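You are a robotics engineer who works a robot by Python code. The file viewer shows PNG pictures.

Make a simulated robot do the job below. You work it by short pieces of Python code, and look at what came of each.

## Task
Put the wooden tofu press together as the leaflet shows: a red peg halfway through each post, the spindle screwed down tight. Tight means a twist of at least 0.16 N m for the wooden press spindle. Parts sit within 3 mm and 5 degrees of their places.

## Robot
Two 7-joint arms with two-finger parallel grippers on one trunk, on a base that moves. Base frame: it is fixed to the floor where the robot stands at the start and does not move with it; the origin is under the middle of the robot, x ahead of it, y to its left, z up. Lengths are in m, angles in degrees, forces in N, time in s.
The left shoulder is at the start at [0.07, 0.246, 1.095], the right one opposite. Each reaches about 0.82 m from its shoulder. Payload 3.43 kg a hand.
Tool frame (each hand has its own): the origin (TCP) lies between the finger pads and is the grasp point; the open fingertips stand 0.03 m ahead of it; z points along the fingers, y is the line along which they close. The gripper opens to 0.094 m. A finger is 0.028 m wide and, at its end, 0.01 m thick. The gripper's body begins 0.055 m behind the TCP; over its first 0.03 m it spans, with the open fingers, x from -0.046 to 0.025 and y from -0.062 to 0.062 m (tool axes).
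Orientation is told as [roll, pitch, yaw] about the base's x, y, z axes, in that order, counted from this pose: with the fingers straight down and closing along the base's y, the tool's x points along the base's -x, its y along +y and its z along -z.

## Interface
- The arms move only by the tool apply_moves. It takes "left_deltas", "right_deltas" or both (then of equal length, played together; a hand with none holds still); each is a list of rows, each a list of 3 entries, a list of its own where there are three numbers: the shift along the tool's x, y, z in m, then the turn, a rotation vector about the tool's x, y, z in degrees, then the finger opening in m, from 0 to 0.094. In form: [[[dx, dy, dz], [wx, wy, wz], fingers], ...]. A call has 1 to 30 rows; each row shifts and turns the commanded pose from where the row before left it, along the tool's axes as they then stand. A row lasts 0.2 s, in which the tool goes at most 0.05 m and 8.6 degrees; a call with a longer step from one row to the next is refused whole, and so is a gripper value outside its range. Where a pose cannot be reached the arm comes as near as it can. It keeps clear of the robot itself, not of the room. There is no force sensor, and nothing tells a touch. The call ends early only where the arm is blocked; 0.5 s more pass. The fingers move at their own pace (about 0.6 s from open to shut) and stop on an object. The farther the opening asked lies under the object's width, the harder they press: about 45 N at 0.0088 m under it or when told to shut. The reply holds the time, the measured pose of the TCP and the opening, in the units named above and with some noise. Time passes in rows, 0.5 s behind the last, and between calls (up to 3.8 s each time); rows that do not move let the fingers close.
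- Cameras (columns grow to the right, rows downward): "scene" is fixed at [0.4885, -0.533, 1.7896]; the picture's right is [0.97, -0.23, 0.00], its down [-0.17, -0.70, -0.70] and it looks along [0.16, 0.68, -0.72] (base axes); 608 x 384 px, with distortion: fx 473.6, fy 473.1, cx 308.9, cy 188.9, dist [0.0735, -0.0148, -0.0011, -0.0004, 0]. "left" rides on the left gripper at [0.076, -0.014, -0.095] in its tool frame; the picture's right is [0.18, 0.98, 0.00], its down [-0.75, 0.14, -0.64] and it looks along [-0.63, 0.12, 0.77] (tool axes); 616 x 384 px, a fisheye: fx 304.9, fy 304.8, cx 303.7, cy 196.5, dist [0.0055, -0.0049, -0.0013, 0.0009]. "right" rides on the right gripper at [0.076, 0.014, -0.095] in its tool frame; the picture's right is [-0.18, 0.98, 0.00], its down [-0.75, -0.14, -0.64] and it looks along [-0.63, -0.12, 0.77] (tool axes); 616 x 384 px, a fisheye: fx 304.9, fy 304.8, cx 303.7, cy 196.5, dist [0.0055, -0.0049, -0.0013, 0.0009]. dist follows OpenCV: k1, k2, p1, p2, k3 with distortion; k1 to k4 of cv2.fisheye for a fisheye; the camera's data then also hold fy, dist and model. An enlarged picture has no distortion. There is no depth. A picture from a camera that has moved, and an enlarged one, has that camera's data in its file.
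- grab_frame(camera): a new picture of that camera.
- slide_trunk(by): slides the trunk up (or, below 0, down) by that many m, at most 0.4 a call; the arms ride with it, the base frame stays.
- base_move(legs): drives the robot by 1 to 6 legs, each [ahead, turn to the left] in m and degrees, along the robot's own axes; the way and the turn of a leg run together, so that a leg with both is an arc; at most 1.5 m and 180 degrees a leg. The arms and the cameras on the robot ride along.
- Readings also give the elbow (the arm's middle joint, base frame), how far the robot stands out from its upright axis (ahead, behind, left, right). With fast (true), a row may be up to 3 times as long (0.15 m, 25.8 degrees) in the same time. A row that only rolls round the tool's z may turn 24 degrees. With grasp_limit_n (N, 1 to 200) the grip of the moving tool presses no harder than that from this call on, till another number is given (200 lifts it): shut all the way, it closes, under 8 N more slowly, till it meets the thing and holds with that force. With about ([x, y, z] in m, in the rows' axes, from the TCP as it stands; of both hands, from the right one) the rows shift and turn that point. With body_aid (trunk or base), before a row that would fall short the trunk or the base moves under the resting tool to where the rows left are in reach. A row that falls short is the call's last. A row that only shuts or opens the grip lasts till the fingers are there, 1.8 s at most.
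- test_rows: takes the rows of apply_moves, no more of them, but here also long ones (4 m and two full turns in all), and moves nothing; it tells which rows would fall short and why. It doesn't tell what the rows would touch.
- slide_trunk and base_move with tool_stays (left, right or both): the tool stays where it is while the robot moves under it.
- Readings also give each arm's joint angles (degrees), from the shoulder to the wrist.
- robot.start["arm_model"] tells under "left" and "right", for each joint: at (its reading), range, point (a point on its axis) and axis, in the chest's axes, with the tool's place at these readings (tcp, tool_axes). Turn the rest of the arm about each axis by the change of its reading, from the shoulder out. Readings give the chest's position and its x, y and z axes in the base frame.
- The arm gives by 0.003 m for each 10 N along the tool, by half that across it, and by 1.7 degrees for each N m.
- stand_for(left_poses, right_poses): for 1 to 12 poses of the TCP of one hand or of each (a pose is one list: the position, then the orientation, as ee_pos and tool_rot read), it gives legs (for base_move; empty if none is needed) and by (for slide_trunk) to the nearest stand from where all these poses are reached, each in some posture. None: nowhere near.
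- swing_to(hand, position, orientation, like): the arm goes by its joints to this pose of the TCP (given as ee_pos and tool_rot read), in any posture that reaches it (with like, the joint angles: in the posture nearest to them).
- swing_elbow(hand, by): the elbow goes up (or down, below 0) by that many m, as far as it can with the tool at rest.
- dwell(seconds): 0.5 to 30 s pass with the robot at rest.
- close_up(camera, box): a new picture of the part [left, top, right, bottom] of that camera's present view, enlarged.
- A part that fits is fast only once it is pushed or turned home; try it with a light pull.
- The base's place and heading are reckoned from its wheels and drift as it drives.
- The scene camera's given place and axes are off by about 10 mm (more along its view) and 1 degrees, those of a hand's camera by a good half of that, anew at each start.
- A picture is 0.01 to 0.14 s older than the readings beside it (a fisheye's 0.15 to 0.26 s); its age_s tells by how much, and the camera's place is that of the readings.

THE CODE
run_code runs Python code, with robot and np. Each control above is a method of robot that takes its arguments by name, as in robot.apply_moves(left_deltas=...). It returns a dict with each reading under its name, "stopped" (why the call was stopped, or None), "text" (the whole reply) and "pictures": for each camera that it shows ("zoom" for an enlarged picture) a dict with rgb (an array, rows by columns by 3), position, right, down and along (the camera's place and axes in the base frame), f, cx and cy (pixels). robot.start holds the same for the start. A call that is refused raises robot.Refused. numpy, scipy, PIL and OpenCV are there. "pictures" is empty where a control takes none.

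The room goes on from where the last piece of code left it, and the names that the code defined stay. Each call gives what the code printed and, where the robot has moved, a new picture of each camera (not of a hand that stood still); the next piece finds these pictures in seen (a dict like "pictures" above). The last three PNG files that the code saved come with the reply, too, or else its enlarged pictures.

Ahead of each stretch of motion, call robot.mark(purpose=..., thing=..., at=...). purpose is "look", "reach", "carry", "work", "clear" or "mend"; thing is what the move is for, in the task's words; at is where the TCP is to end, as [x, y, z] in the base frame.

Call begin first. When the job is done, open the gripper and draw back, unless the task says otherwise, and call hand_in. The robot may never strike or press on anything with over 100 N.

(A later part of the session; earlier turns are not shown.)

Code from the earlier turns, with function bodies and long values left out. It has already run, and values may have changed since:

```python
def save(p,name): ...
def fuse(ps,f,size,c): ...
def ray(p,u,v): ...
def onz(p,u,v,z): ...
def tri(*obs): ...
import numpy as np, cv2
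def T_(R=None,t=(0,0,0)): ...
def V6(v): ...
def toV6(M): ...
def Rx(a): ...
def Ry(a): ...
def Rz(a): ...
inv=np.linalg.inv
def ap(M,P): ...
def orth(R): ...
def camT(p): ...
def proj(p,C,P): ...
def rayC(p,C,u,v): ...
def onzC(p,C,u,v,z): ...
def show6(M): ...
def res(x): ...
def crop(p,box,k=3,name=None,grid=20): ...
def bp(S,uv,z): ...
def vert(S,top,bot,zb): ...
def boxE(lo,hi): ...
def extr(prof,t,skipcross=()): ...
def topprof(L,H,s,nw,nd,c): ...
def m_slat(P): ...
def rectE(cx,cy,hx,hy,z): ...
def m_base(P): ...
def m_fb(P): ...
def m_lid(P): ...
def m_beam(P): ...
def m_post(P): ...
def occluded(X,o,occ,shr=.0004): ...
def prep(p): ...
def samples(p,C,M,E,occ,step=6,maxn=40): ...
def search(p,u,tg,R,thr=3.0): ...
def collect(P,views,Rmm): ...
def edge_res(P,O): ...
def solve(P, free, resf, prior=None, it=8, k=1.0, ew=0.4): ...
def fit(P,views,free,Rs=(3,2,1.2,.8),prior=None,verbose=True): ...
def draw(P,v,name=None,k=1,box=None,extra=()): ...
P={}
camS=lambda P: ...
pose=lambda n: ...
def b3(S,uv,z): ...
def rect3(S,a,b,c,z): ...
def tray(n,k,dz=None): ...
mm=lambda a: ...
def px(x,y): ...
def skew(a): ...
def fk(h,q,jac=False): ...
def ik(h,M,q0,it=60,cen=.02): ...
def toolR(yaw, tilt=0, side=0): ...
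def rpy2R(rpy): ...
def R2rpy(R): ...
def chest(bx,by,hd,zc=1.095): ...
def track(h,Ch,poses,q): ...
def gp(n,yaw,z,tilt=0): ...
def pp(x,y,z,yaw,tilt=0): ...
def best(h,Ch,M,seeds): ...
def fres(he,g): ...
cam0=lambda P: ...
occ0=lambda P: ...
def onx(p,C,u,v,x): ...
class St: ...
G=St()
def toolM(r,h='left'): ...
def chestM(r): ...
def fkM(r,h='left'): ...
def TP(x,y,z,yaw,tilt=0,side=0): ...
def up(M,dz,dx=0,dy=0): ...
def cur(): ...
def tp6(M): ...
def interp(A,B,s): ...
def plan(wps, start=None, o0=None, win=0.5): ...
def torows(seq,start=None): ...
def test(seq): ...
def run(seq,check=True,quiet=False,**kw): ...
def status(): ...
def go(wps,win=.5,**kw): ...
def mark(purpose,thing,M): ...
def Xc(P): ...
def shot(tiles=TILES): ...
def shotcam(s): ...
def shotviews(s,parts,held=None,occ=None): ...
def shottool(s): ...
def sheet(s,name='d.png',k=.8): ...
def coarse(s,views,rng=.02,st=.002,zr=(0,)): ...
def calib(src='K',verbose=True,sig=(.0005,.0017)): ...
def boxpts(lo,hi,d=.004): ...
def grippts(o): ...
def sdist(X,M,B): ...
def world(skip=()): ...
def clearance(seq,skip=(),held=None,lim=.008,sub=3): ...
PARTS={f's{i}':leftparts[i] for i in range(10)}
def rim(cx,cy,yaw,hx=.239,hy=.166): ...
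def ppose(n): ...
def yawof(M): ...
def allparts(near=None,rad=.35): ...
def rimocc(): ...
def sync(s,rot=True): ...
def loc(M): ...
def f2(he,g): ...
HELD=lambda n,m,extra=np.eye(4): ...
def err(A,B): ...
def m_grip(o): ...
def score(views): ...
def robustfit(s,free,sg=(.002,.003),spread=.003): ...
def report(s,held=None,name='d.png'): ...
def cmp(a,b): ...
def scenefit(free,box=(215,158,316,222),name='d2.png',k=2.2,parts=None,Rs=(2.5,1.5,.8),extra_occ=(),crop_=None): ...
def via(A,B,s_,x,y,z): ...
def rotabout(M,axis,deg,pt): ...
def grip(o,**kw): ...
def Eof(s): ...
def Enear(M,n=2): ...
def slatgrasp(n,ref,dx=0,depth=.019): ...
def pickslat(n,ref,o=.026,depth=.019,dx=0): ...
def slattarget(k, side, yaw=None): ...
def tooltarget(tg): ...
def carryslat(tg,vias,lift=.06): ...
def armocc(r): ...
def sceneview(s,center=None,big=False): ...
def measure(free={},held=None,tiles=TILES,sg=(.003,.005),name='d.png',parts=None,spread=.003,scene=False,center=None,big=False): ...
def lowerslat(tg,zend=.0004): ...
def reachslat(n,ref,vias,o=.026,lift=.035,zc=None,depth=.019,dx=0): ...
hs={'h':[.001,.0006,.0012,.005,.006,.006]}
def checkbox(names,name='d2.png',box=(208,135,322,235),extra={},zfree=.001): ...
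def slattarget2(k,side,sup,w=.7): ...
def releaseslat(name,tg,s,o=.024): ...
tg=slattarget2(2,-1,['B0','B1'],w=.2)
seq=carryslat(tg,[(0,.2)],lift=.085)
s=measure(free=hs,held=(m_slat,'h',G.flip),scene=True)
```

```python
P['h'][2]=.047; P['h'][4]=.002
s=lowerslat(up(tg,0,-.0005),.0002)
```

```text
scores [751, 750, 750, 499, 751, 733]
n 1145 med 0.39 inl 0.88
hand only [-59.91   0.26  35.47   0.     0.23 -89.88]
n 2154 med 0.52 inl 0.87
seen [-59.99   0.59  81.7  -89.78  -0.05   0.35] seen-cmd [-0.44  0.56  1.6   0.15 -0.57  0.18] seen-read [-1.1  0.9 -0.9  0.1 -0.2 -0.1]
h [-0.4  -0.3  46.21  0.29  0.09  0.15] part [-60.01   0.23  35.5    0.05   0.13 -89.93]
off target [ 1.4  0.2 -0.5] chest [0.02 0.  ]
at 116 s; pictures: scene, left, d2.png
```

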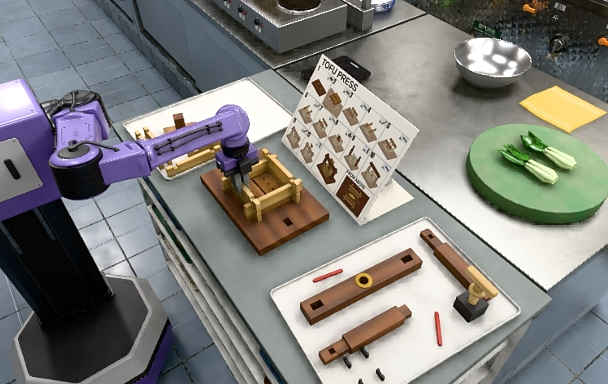

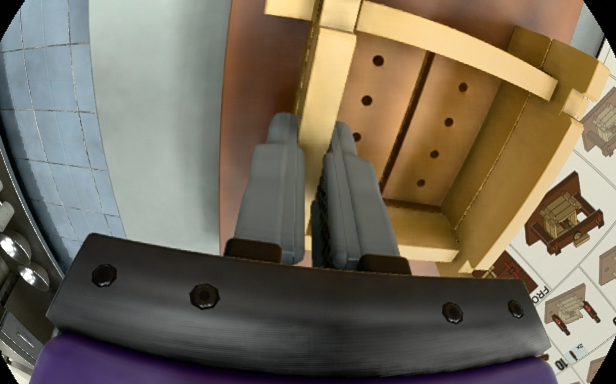

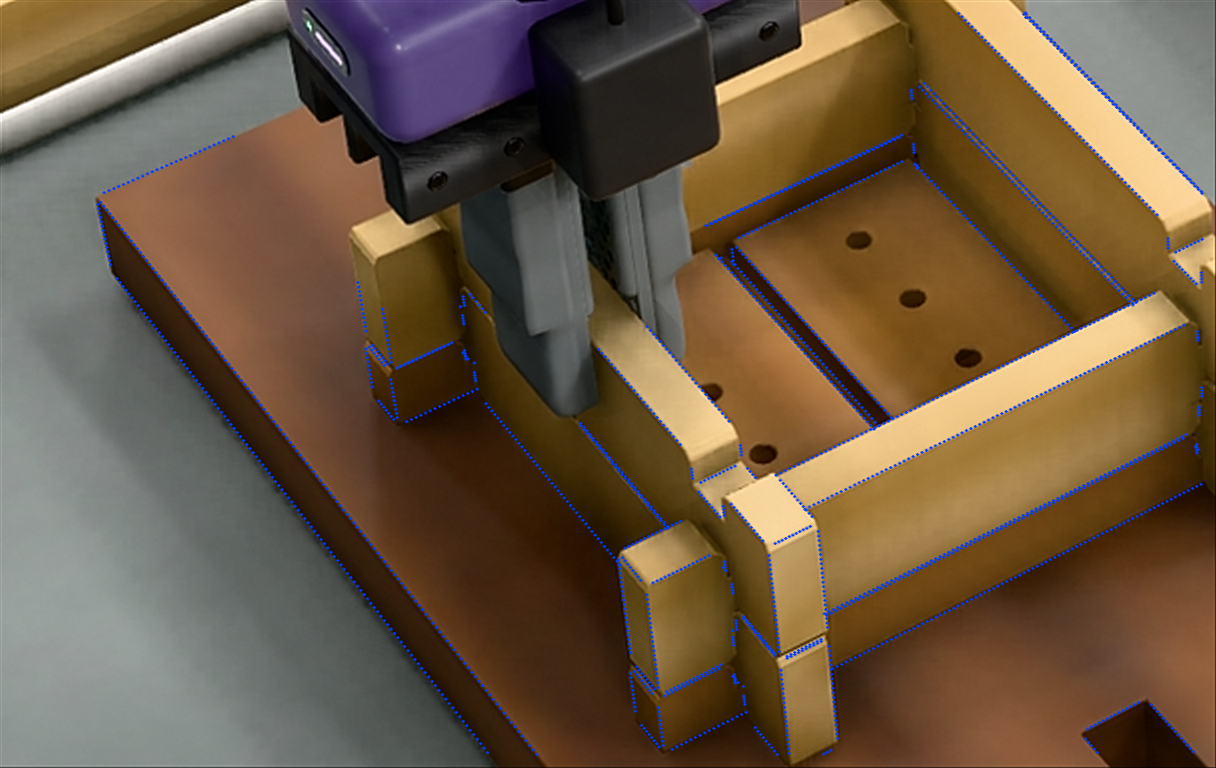

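```python
releaseslat('C1',up(tg,0,-.0005),s); P['C1'][0]=-.0607
s=reachslat('s3',0,[(-.04,.14)],o=.026,lift=.037)
checkbox(['A0','A1','B0','B1','C0','C1'],zfree=.0005)
Ch=G.ST@chestM(G.r); print('chest',show6(Ch),'shoulder',mm(ap(Ch,[.07,.246,0])))
poses=[gp('s2',2,.02),gp('s2',2,.13),gp('s1',-88,.02),gp('s0',-88,.02),gp('s0',-88,.15),gp('L',-15,.06),gp('L',-15,.2),pp(-.061,0,.12,-90),pp(-.061,0,.17,-90),pp(.061,0,.12,-90),pp(0,.061,.12,0),pp(0,-.061,.12,0),pp(0,0,.09,0),pp(0,0,.22,0)]
for dy in (0,-.15,-.22,-.3,-.38):
    for dz in (0,.08):
        C2=up(Ch,dz,0,dy); print(dy,dz,[round(best('left',C2,M,[G.r['left_joint angles'],[110,80,-110,110,110,-90,-70]])[0]) for n,M in poses])
```

```text
grip 0.0241 None t 117.3
rows 17 clear {('grip', 'C1'): (5.4, 2)}
scores [870, 872, 866, 852, 870, 261]
n 1041 med 0.22 inl 0.95
seen [ -9.94 275.32  55.7    1.69   0.29  -0.15] seen-cmd [ 0.86  1.65  1.05 -0.05  0.41 -0.12] seen-read [-0.7  0.8  0.4  0.2  0.2  0.1]
s3 [ -9.69 274.3  -24.5    0.     0.     1.71]
n 1703 med 0.34 inl 0.89
A0 [ 61.46   0.59  -0.08   0.17  -0.06 -89.27] [0.3 0.5 0.5 4.4 3.9 2.6]
A1 [-60.19   0.44  -0.02  -0.11  -0.05 -89.88] [0.2 0.5 0.5 4.  3.8 1.9]
B0 [  0.67 -60.9   18.39   0.76  -0.25  -0.23] [0.3 0.4 0.5 3.1 2.8 2.3]
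B1 [ 0.59 61.26 18.05  0.81 -0.18 -0.01] [0.3 0.5 0.5 3.4 3.1 2.9]
C0 [ 62.25   0.32  36.02   0.06   0.03 -89.85] [0.3 0.5 0.5 3.  2.8 1.1]
C1 [-60.27   0.01  35.97   0.04  -0.05 -89.93] [0.2 0.5 0.5 2.5 2.5 0.9]
chest [-568.25  325.39  246.43   -0.      0.01  -89.68] shoulder [-321.9  256.8  246.4]
0 0 [-34, -16, -70, -99, -71, 7, 14, 3, 2, 27, 16, 16, 16, 14]
0 0.08 [1, -38, -29, -68, -99, 9, 8, 9, 5, 29, 21, 19, 21, 15]
-0.15 0 [3, 4, 9, 6, 11, 26, 20, 7, 11, 33, 16, 18, 18, 22]
-0.15 0.08 [7, 2, 8, 5, 6, 28, 27, 6, 6, 31, 15, 22, 19, 20]
-0.22 0 [11, 12, -2, -20, 9, 39, 18, 4, 7, 30, 16, 19, 15, 23]
-0.22 0.08 [15, 11, -28, -46, -2, 41, 34, 2, 3, 28, 15, 18, 16, 17]
-0.3 0 [24, 25, 4, -2, 13, 34, 33, 4, 7, 30, 19, 16, 15, 24]
-0.3 0.08 [27, 23, -4, -17, 3, 43, 31, 2, 3, 29, 18, 15, 16, 17]
-0.38 0 [39, 32, 10, 6, 17, 28, 21, 9, 12, 34, 26, 17, 20, 21]
-0.38 0.08 [43, 39, 6, 3, 8, 26, 27, 7, 8, 33, 25, 16, 20, 22]
at 121 s; pictures: scene, left, d.png, d2.png
```

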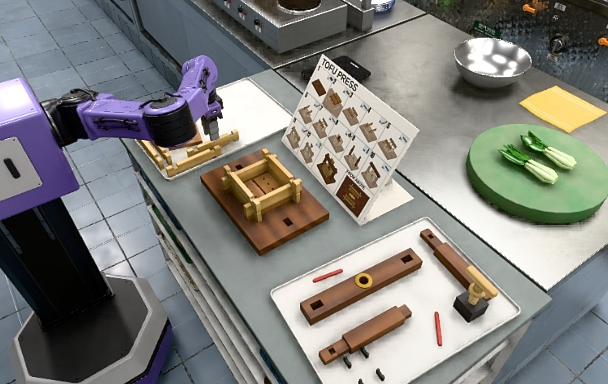

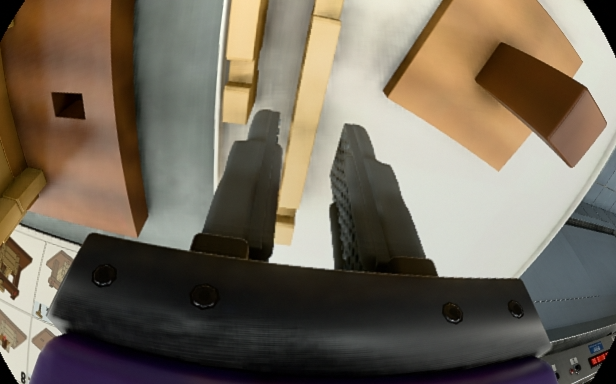

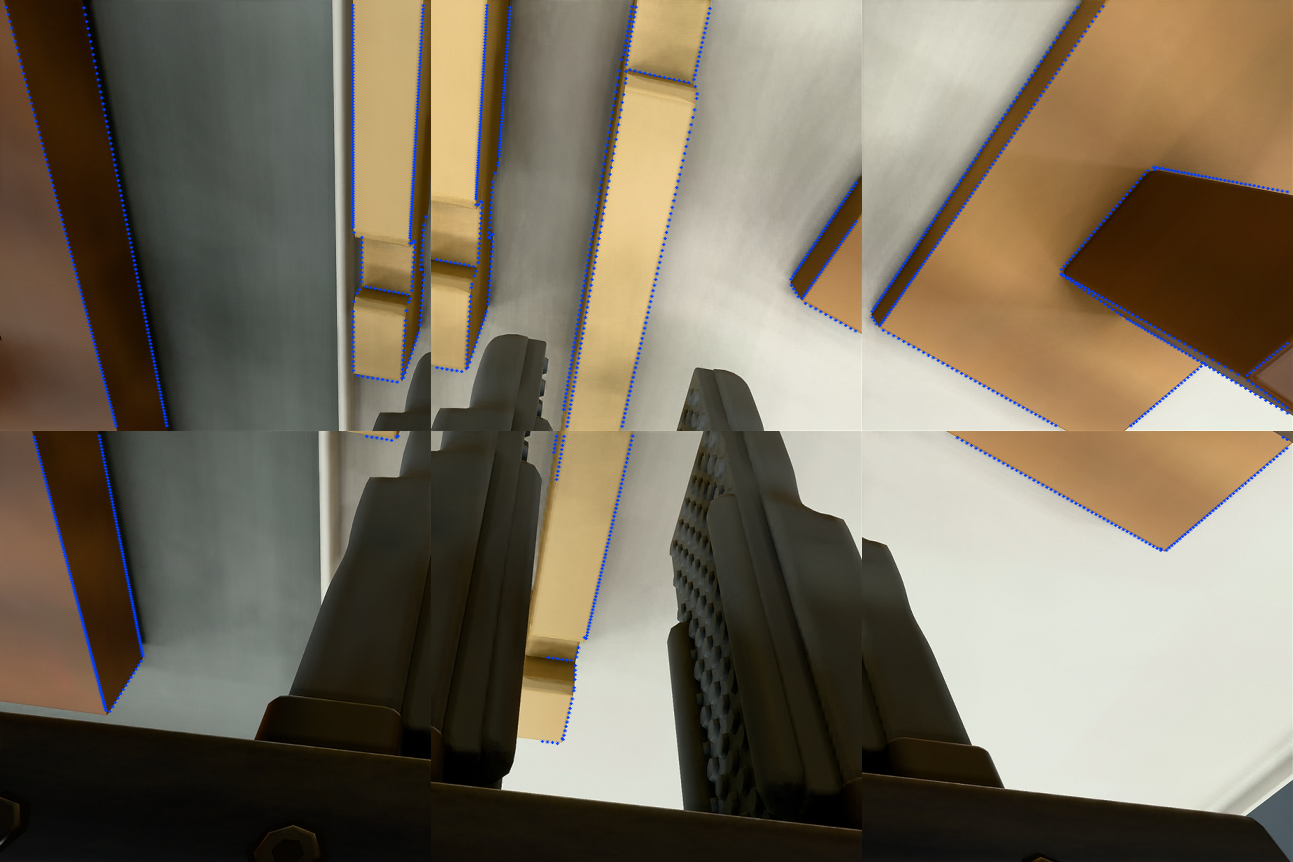

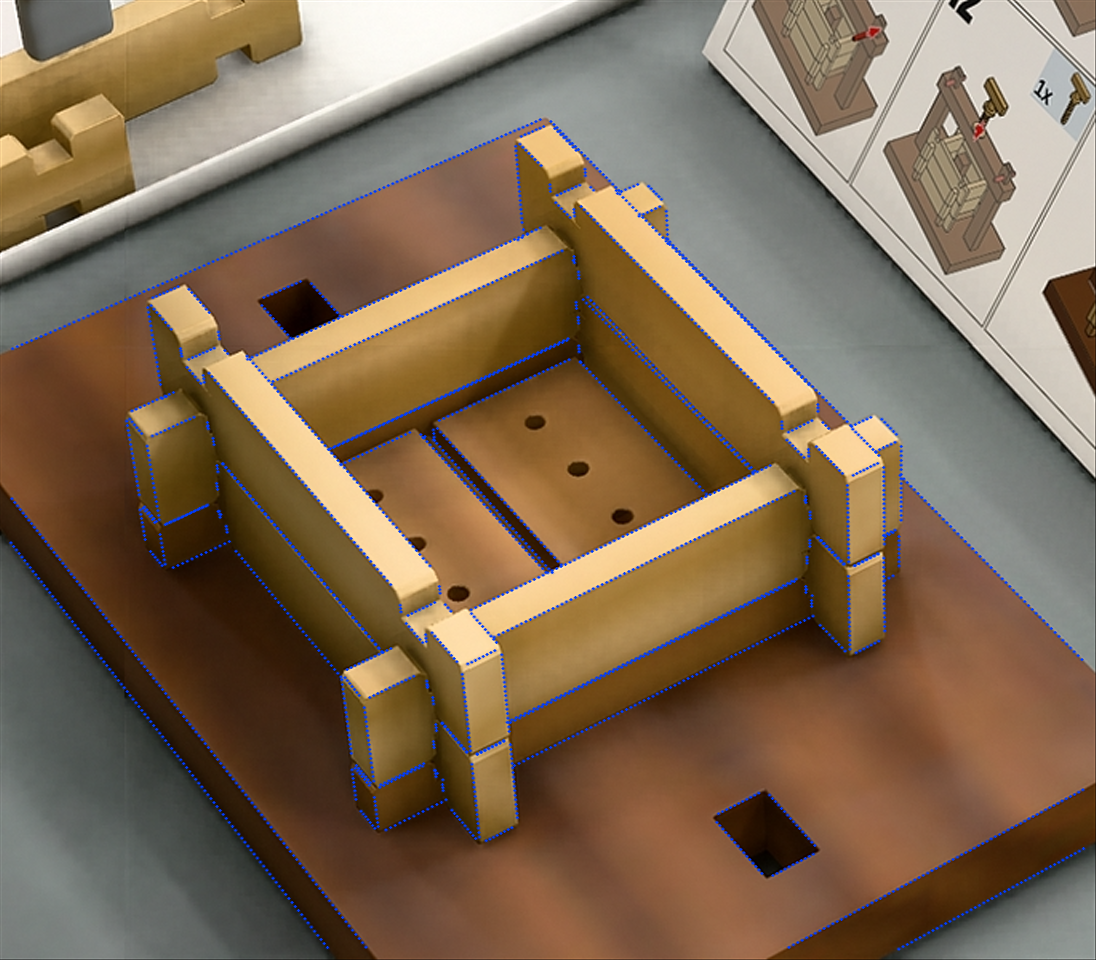

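```python
H=pickslat('s3',0,o=.025)
tg=slattarget2(3,-1,['C0','C1'],w=.4); Tt=tooltarget(tg)
A=cur(); A1=TP(A[0,3]+.006,A[1,3],Tt[2,3]+.045,0)
seq=plan([(up(A,.05),0,.12),(A1,0,.14)]); clearance(seq+[(up(A1,0,0,-.335*k/8),0) for k in range(1,9)],held=(m_slat(P)[1],H),lim=.03)
mark('carry','slat',Tt)
run(seq)
def drive(legs,**kw):
    Kc=inv(chestM(G.r))@G.K
    r=robot.base_move(legs=legs,**kw); G.r=r; G.stand+=1; G.K=toolM(r); G.E=np.eye(4); print(r['stopped'],r['clock'],r['robot x, y, heading'],r['left_joint angles'],tp6(cur())); return r
r=drive([[.335,0]])
```

```text
rows 6 clear {('grip', 's2'): (3.4, 5), ('grip', 's3'): (4.8, 3)}
grip 0.011 None t 123.4
scores [588, 353]
n 981 med 0.54 inl 0.89
seen [ -9.82 274.47  20.41   1.51   0.17  -0.45] seen-cmd [ 0.73  1.82  0.17 -0.25  0.57 -0.58] seen-read [-1.3  2.8  0.4 -0.   0.5 -0.6]
s3 [ -9.92 274.25 -24.5    0.     0.     1.54]
in hand [ 0.25  0.15 46.12 -0.45  0.17 -0.03]
target [  0.43 -61.03  54.     0.     0.     0.05]
rows 16 clear {('grip', 's2'): (10.4, 1), ('grip', 'L'): (27.7, 0), ('grip', 'table'): (16.3, 0), ('held', 's2'): (21.2, 0), ('held', 'table'): (-0.4, 0), ('held', 'C0'): (27.0, 12), ('held', 'C1'): (27.4, 15)}
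t 125.4 cmd [ -4.55 272.65 145.12   0.    -0.     0.  ] open 0.011 
  read-cmd [ 0.92 -0.06  1.61  0.   -0.4   0.02] fk-cmd [ 1.69  0.03  0.87 -0.03 -0.41 -0.01] 
  q [112.6, 15.9, -106.8, 127.7, 98.6, -101.7, -24.5] chest [-0.0624, 0.4753, 1.0933]
None 128.2 [0.0556, 0.1639, -68.9] [112.6, 16.0, -106.8, 127.7, 98.6, -101.7, -24.5] [  0.23 -56.89 145.93   0.02   0.4   -0.1 ]
at 128 s; pictures: scene, right, left, d2.png
```

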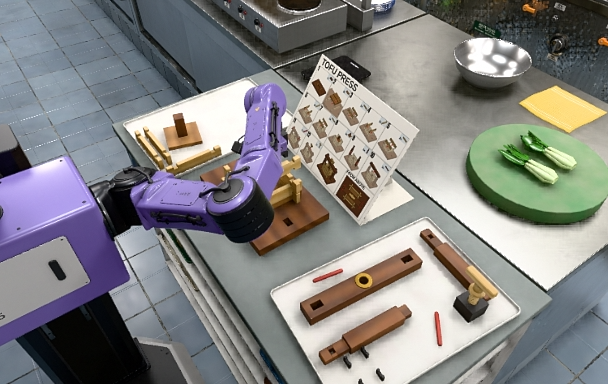

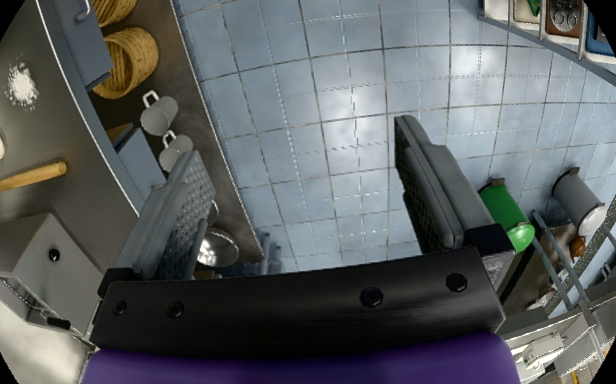

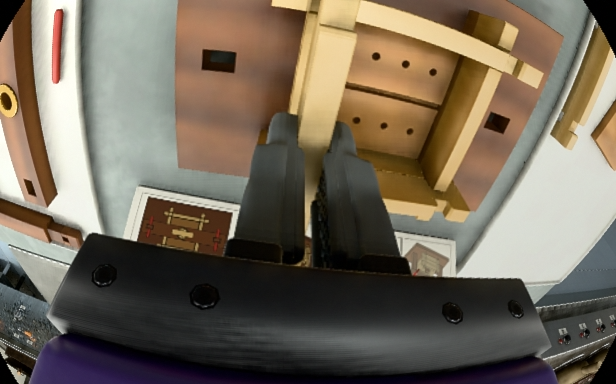

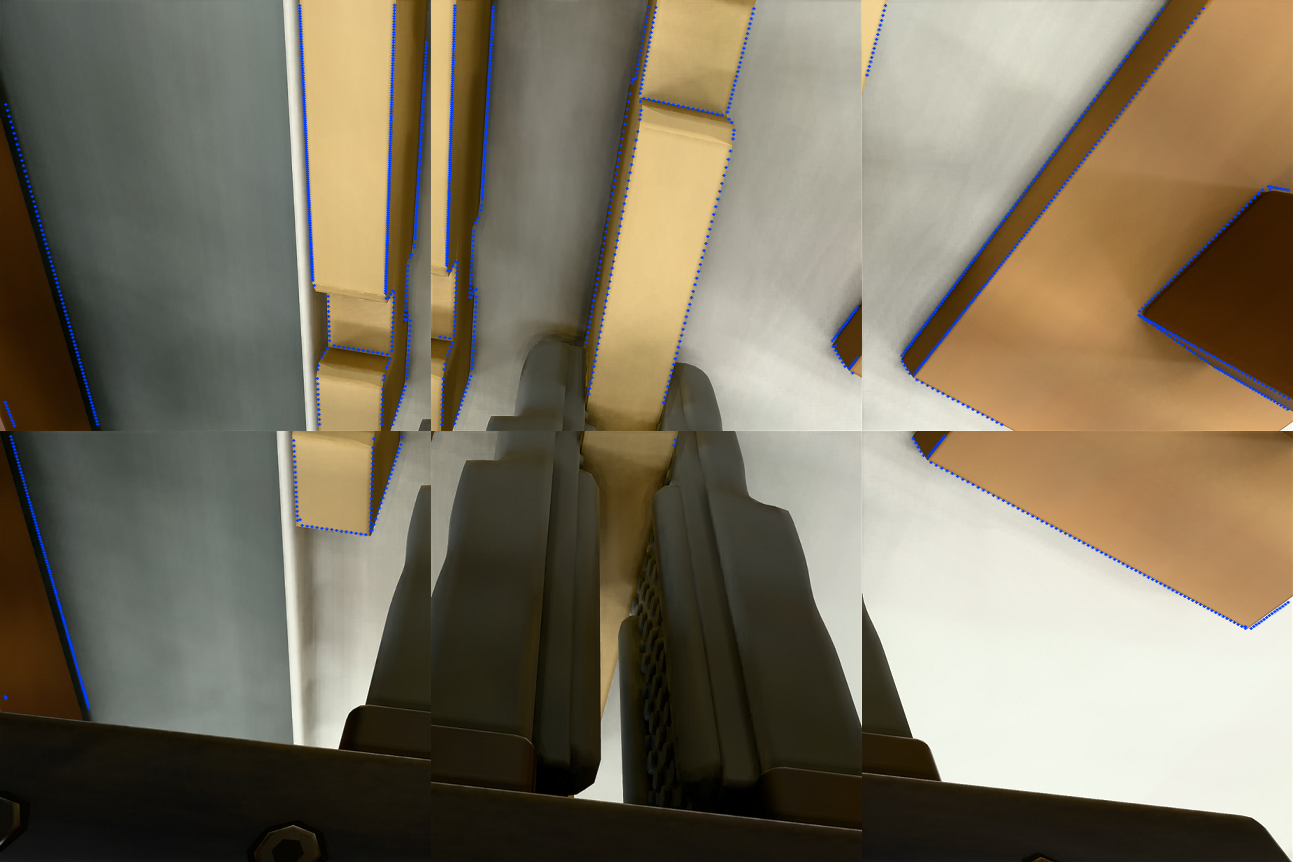

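```python
def register(held=None,free={},rng=.016,parts=None):
    s=shot(); s['Eprev']=np.eye(4); pts=parts or allparts()
    print('coarse',coarse(s,shotviews(s,pts,None,rimocc()),rng,.002)); C=shotcam(s)(P)
    M=C@inv(Xc(P)); G.ST=up(G.ST,0,*(M[:2,3]-cur()[:2,3]))
    shotviews(s,pts,held,rimocc()); robustfit(s,free,(.004,.01))
    M=shottool(s); dy=tp6(M)[3]-tp6(cur())[3]; dy=(dy+180)%360-180
    Rn=Rz(dy)@G.ST[:3,:3]; G.ST=T_(Rn,M[:3,3]-Rn@G.K[:3,3]); print('ST',show6(G.ST)); report(s,held); return s
old=G.log[-1]; Kc=chestM(r)@inv(chestM(old[2]))@old[1]; G.K[:3,:3]=Kc[:3,:3]
hs={'h':[.001,.0006,.0005,.005,.004,.006]}; P['h'][2]+=.0008
s=register(held=(m_slat,'h',G.flip),free=hs)
```

```text
coarse (np.float64(0.0), np.float64(-0.002), 0)
scores [931, 931, 559, 928, 562, 931]
n 1485 med 0.47 inl 0.86
ST [-676.54 -146.57 -850.28    0.      0.    -20.25]
seen [ -0.72 -59.19 145.12   0.28   0.39   0.03] seen-cmd [0.   0.   0.   0.   0.4  0.07] seen-read [ 0.   0.   0.   0.  -0.   0.1]
h [ 0.23  0.06 46.55 -0.14  0.24  0.05] part [ -0.63 -59.1   98.57   0.17  -0.15   0.23]
at 128 s; pictures: d.png
```

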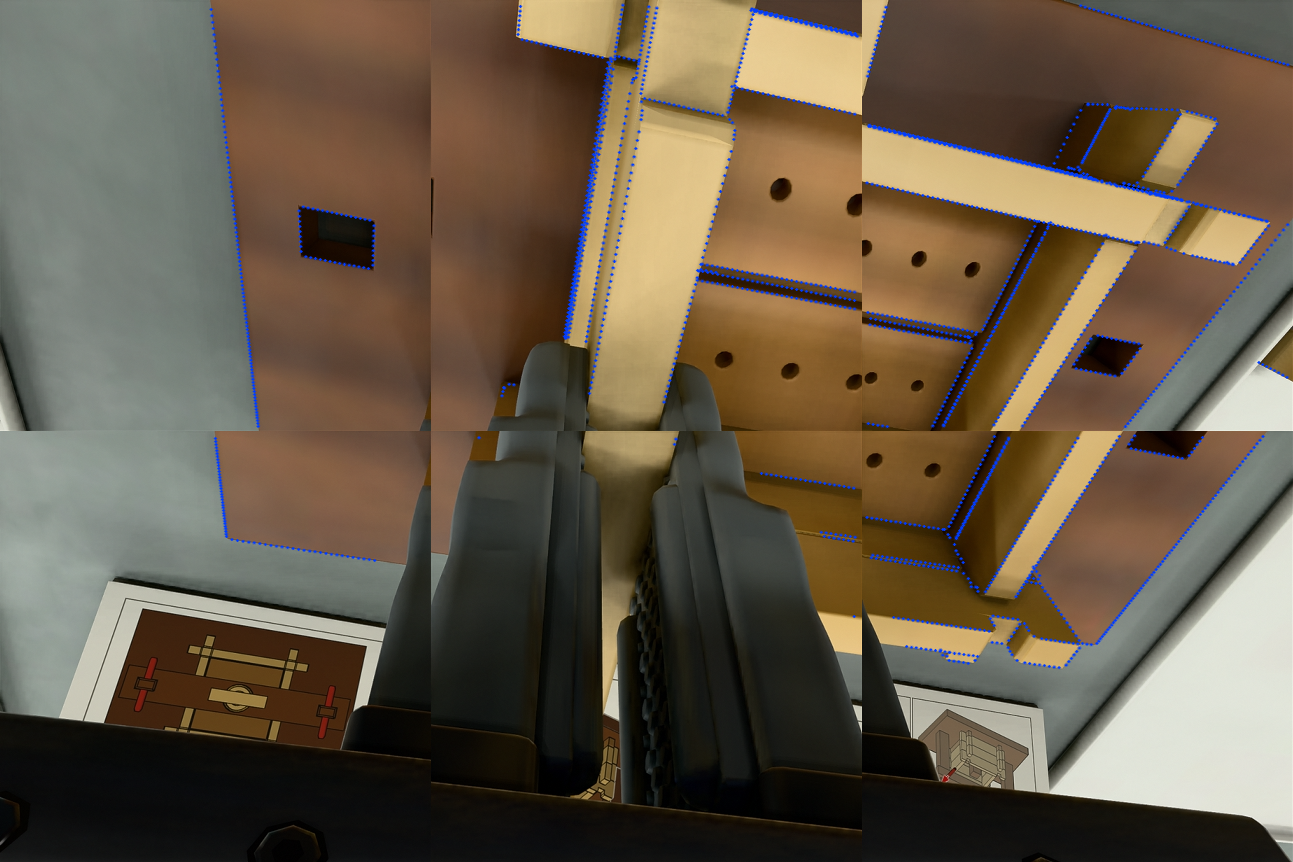

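```python
def lowerslat(tg,zend=.0004,scene=False):
    Tt=tooltarget(tg)
    go([(loc(up(Tt,.019)),0,.025),(loc(up(Tt,zend)),0,.035)],quiet=True)
    s=measure(free=hs,held=(m_slat,'h',G.flip),scene=scene,name='d.png',spread=.002); s['contact']=True
    D=s['part']; print('off target',mm(D[:3,3]-tg[:3,3]),'chest',show6(chestM(G.r))[3:5]); return s
Tt=tooltarget(tg)
go([(loc(up(Tt,.023)),0,.05)])
s=measure(free=hs,held=(m_slat,'h',G.flip),name=None)
d=s['part'][:2,3]-tg[:2,3]; print(mm(d))
if np.abs(d).max()<.0025: s=lowerslat(tg,.0002)
```

```text
t 129.6 cmd [  0.47 -60.98 123.55   0.1   -0.16  -0.2 ] open 0.011 
  read-cmd [-1.41  1.77  0.57  0.11 -0.56  0.35] fk-cmd [-0.27  0.58  0.    0.12 -0.58  0.19] 
  q [111.9, 16.6, -103.1, 128.5, 100.0, -98.3, -26.4] chest [0.0552, 0.1666, 1.0934]
scores [948, 948, 902, 430, 948, 627]
n 1479 med 0.39 inl 0.86
seen [  0.79 -59.43 125.74   0.29   0.39  -0.06] seen-cmd [0.32 1.55 2.19 0.19 0.55 0.14] seen-read [ 1.7 -0.2  1.6 -0.2 -0.   0. ]
h [ 0.27  0.03 46.32 -0.03  0.28  0.01] part [  0.83 -59.45  79.43  -0.03  -0.11   0.28]
[0.4 1.6]
scores [937, 937, 937, 501, 937, 935]
n 1426 med 0.44 inl 0.89
seen [  0.68 -61.13 102.03  -0.22   0.33  -0.08] seen-cmd [ 0.54  1.45  3.71 -0.1   0.6   0.1 ] seen-read [ 1.4 -0.6  2.1  0.   0.1 -0.1]
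h [ 0.29  0.05 46.23 -0.09  0.3   0.02] part [  0.65 -61.14  55.8    0.01  -0.03  -0.24]
off target [ 0.2 -0.1  1.8] chest [-0.    0.01]
at 131 s; pictures: scene, left, d.png
```

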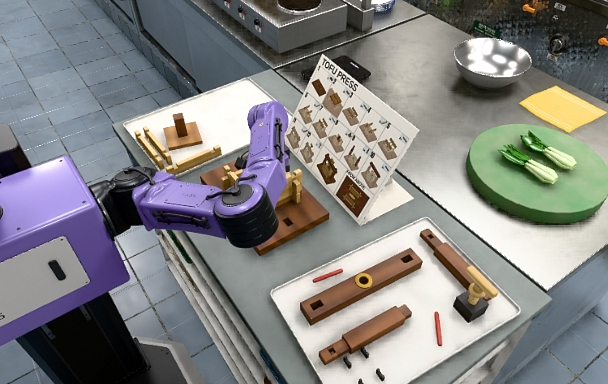

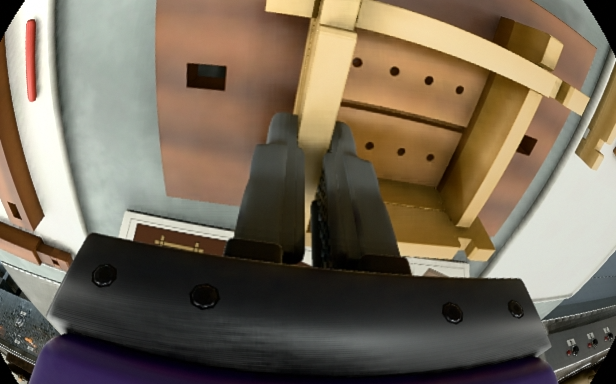

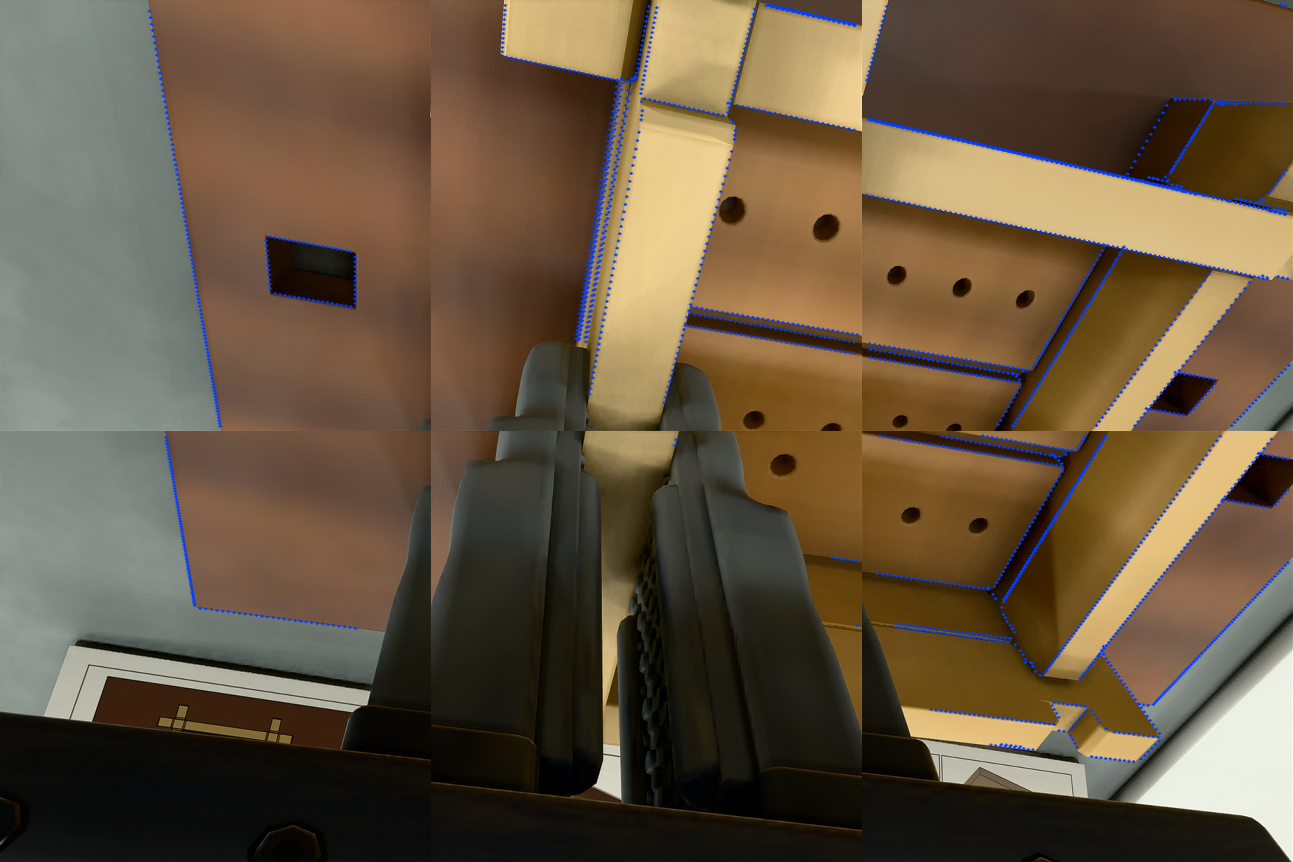

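```python
s['part'][2,3]-=.0007
releaseslat('D0',tg,s)
s=reachslat('s2',0,[(-.035,.12)],o=.026,lift=.037)
H=pickslat('s2',0); P['h'][2]+=.0008
tg=slattarget2(3,1,['C0','C1'],w=.4)
seq=carryslat(tg,[],lift=.10); print(test(seq))
```

```text
grip 0.0239 None t 132.0
rows 13 clear {('grip', 'D0'): (2.7, 2)}
scores [661, 732, 326, 660, 521, 660]
n 1072 med 0.42 inl 0.92
seen [-93.54 236.    56.5    1.69   0.16  -0.21] seen-cmd [-1.01  0.31  1.35 -0.12  0.64 -0.1 ] seen-read [ 1.6  0.5  1.7 -0.1  0.2 -0.1]
s2 [-92.32 236.59 -24.5    0.     0.     1.93]
rows 6 clear {}
grip 0.0108 None t 137.1
scores [567, 318]
n 775 med 0.28 inl 0.91
seen [-90.97 237.    18.98   2.2   -0.42   0.29] seen-cmd [ 0.34  0.71 -0.96  0.15  0.22  0.19] seen-read [ 2.7  0.9 -1.  -0.  -0.1 -0. ]
s2 [-92.25 236.89 -24.5    0.     0.     1.97]
in hand [ 0.96 -0.28 44.7   0.29 -0.42  0.23]
target [ 0.34 61.17 54.    0.    0.    0.05]
rows 13 clear {('grip', 'rimL'): (8.1, 0), ('held', 'table'): (0.7, 0), ('held', 'rimL'): (5.1, 0), ('held', 'C0'): (4.8, 12), ('held', 'C1'): (5.9, 12)}
every row is in reach
at 137 s; pictures: scene, left, d.png, d2.png
```

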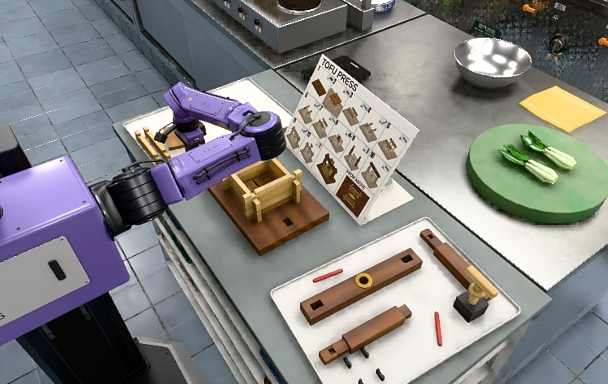

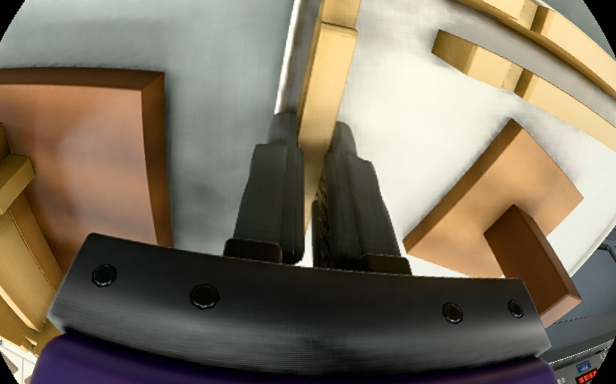

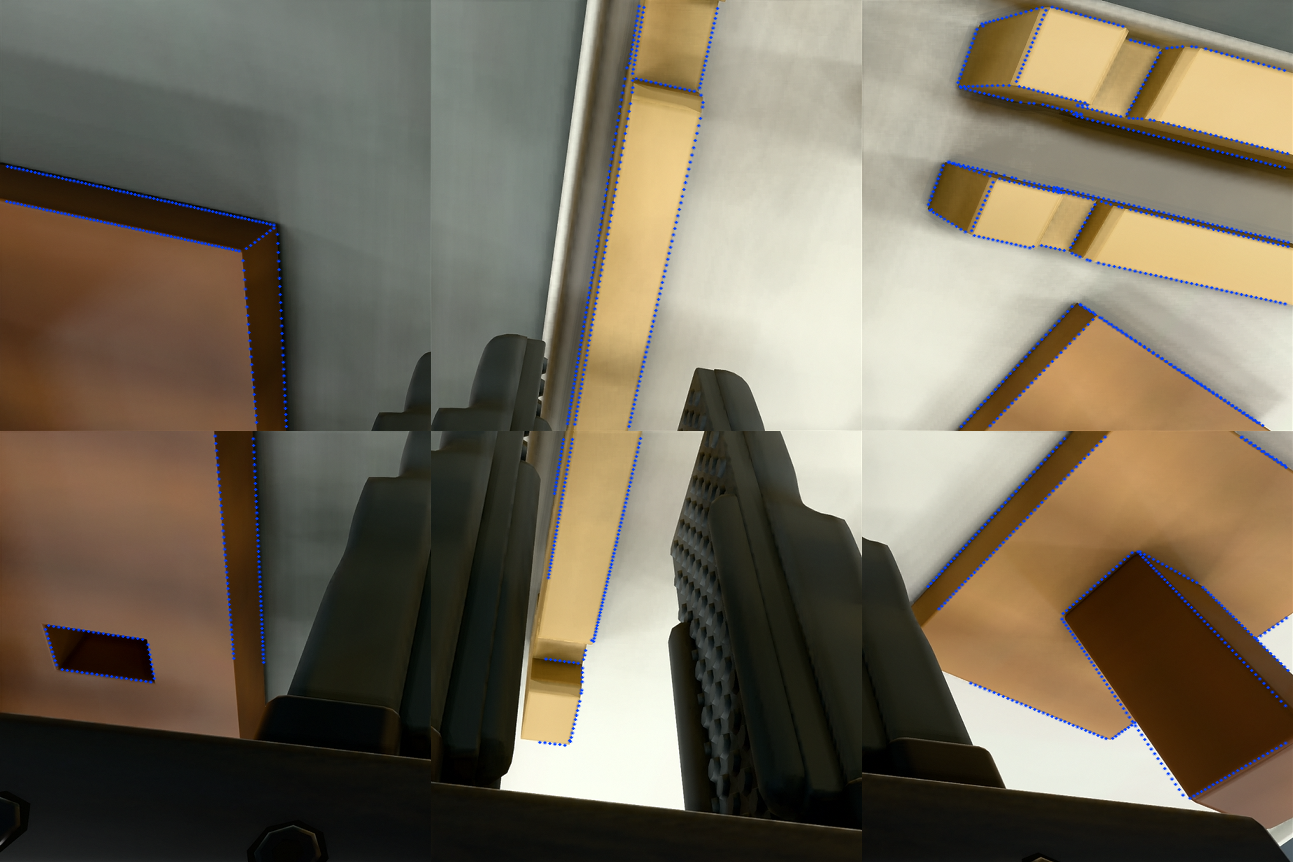

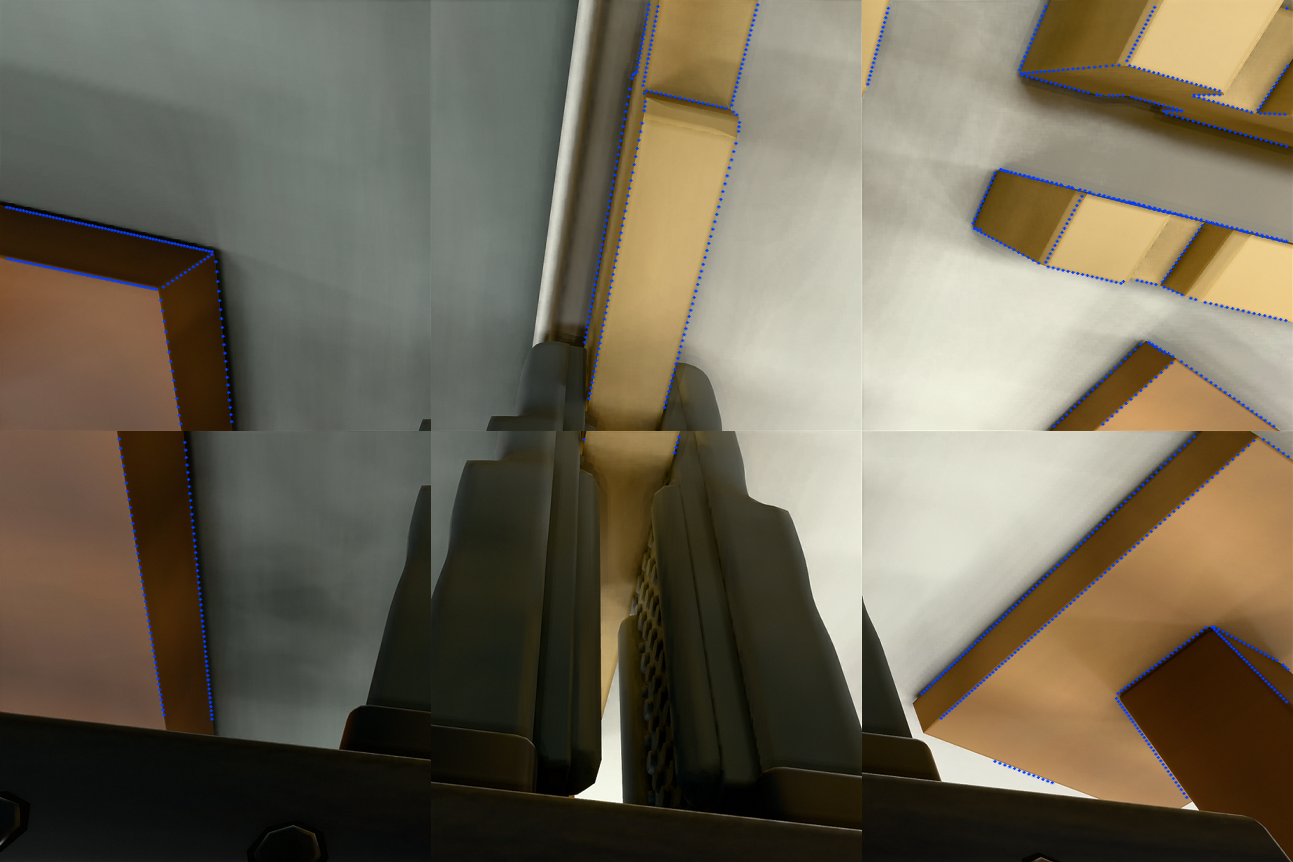

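```python
checkbox(['C0','C1','D0','B0'],zfree=.001)
run(seq)
s=measure(free=hs,held=(m_slat,'h',G.flip))
```

```text
n 994 med 0.52 inl 0.81
C0 [ 62.15   0.16  35.84   0.15   0.08 -89.62] [0.6 0.8 0.9 4.5 4.2 4.2]
C1 [-60.26   0.12  35.96   0.08  -0.   -89.88] [0.4 0.8 0.9 4.3 4.1 3.6]
D0 [  0.56 -61.19  54.15   0.51  -0.09  -0.45] [0.4 0.7 0.8 3.8 2.6 2.2]
B0 [  0.6  -61.17  18.78   0.45  -0.31  -0.27] [0.4 0.7 0.8 3.4 3.  2.4]
t 140.2 cmd [  1.57  60.48 122.54   0.21  -0.89   0.2 ] open 0.0108 
  read-cmd [ 0.68  1.07 -0.41 -0.09 -0.39  0.04] fk-cmd [-0.54  1.3  -0.52 -0.04 -0.35  0.14] 
  q [114.1, 40.5, -110.7, 121.6, 103.2, -101.6, -43.2] chest [0.054, 0.1669, 1.0943]
scores [721, 711, 717, 484, 664, 491]
n 1269 med 0.51 inl 0.85
seen [  2.8   61.2  122.41   0.36  -0.43   0.31] seen-cmd [ 1.23  0.72 -0.13  0.15  0.46  0.11] seen-read [ 0.5 -0.3  0.3  0.1  0.1  0.2]
h [ 0.85 -0.24 45.45  0.27 -0.41  0.2 ] part [ 1.61 61.2  76.97  0.04  0.03  0.16]
at 140 s; pictures: scene, left, d2.png, d.png
```

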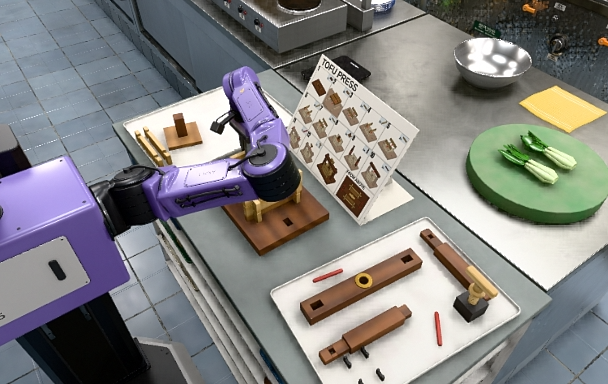

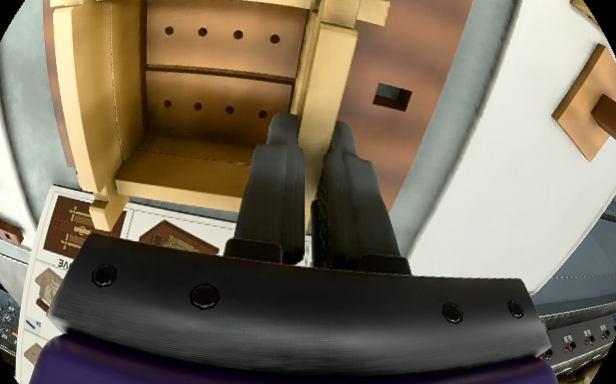

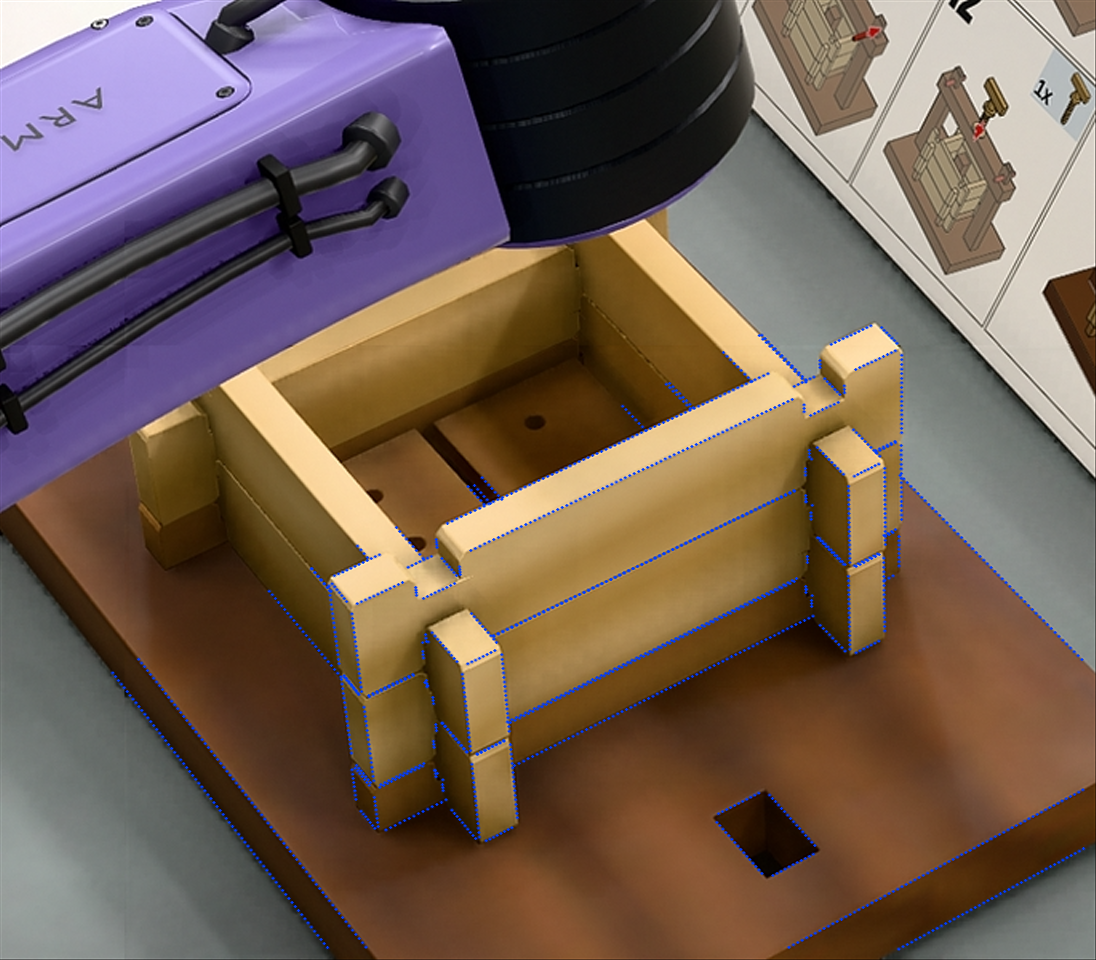

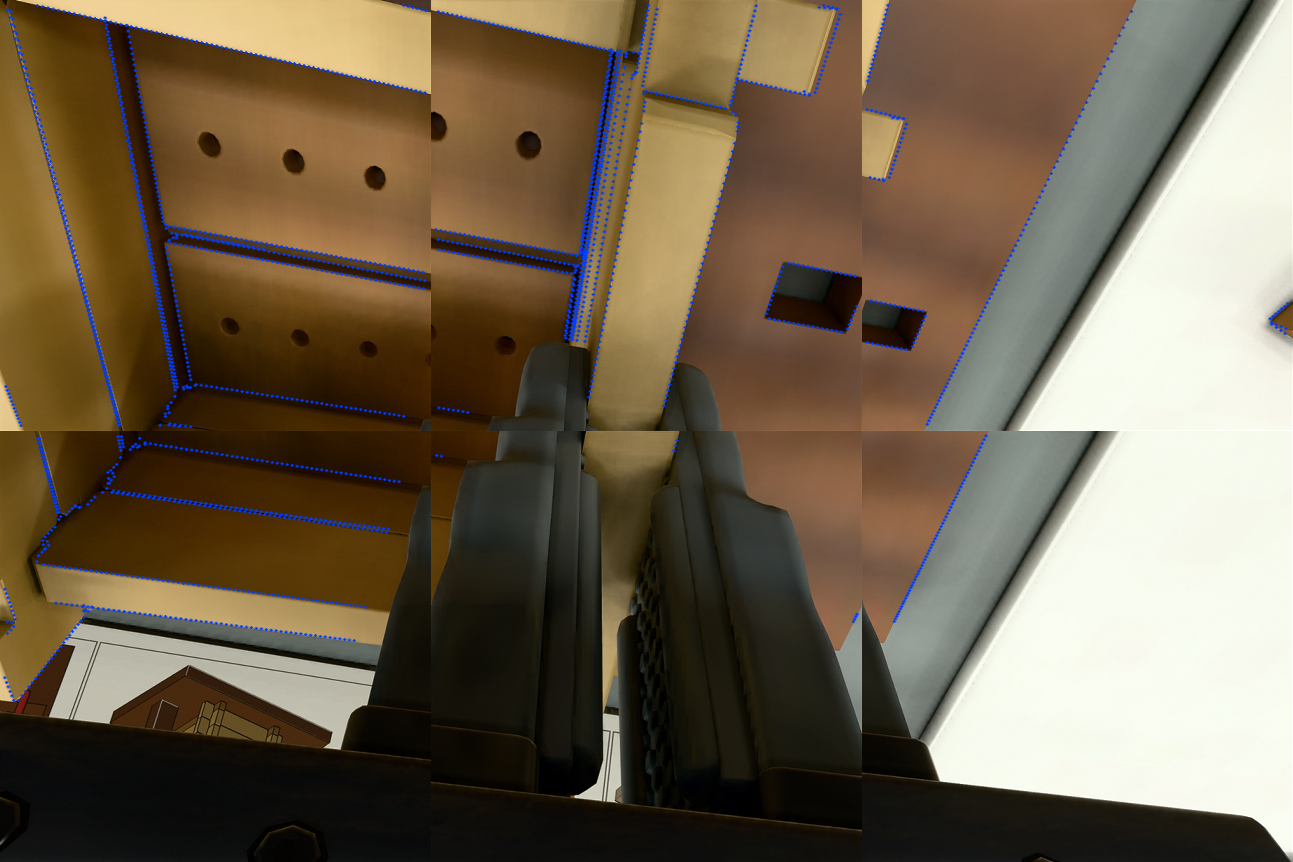

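```python
s=lowerslat(tg,.0002)
```

```text
scores [678, 675, 685, 677, 701, 619]
n 1156 med 0.45 inl 0.82
seen [  1.54  61.31 100.31   0.23  -0.88   0.17] seen-cmd [ 1.27  0.83  0.54  0.13 -0.02  0.01] seen-read [ 1.2 -0.1 -0.6 -0.  -0.4  0.1]
h [ 0.87 -0.47 45.3   0.52 -0.38  0.22] part [-0.02 60.97 55.03 -0.36  0.5   0.01]
off target [-0.4 -0.2  1. ] chest [-0.01  0.  ]
at 142 s; pictures: scene, left, d.png
```

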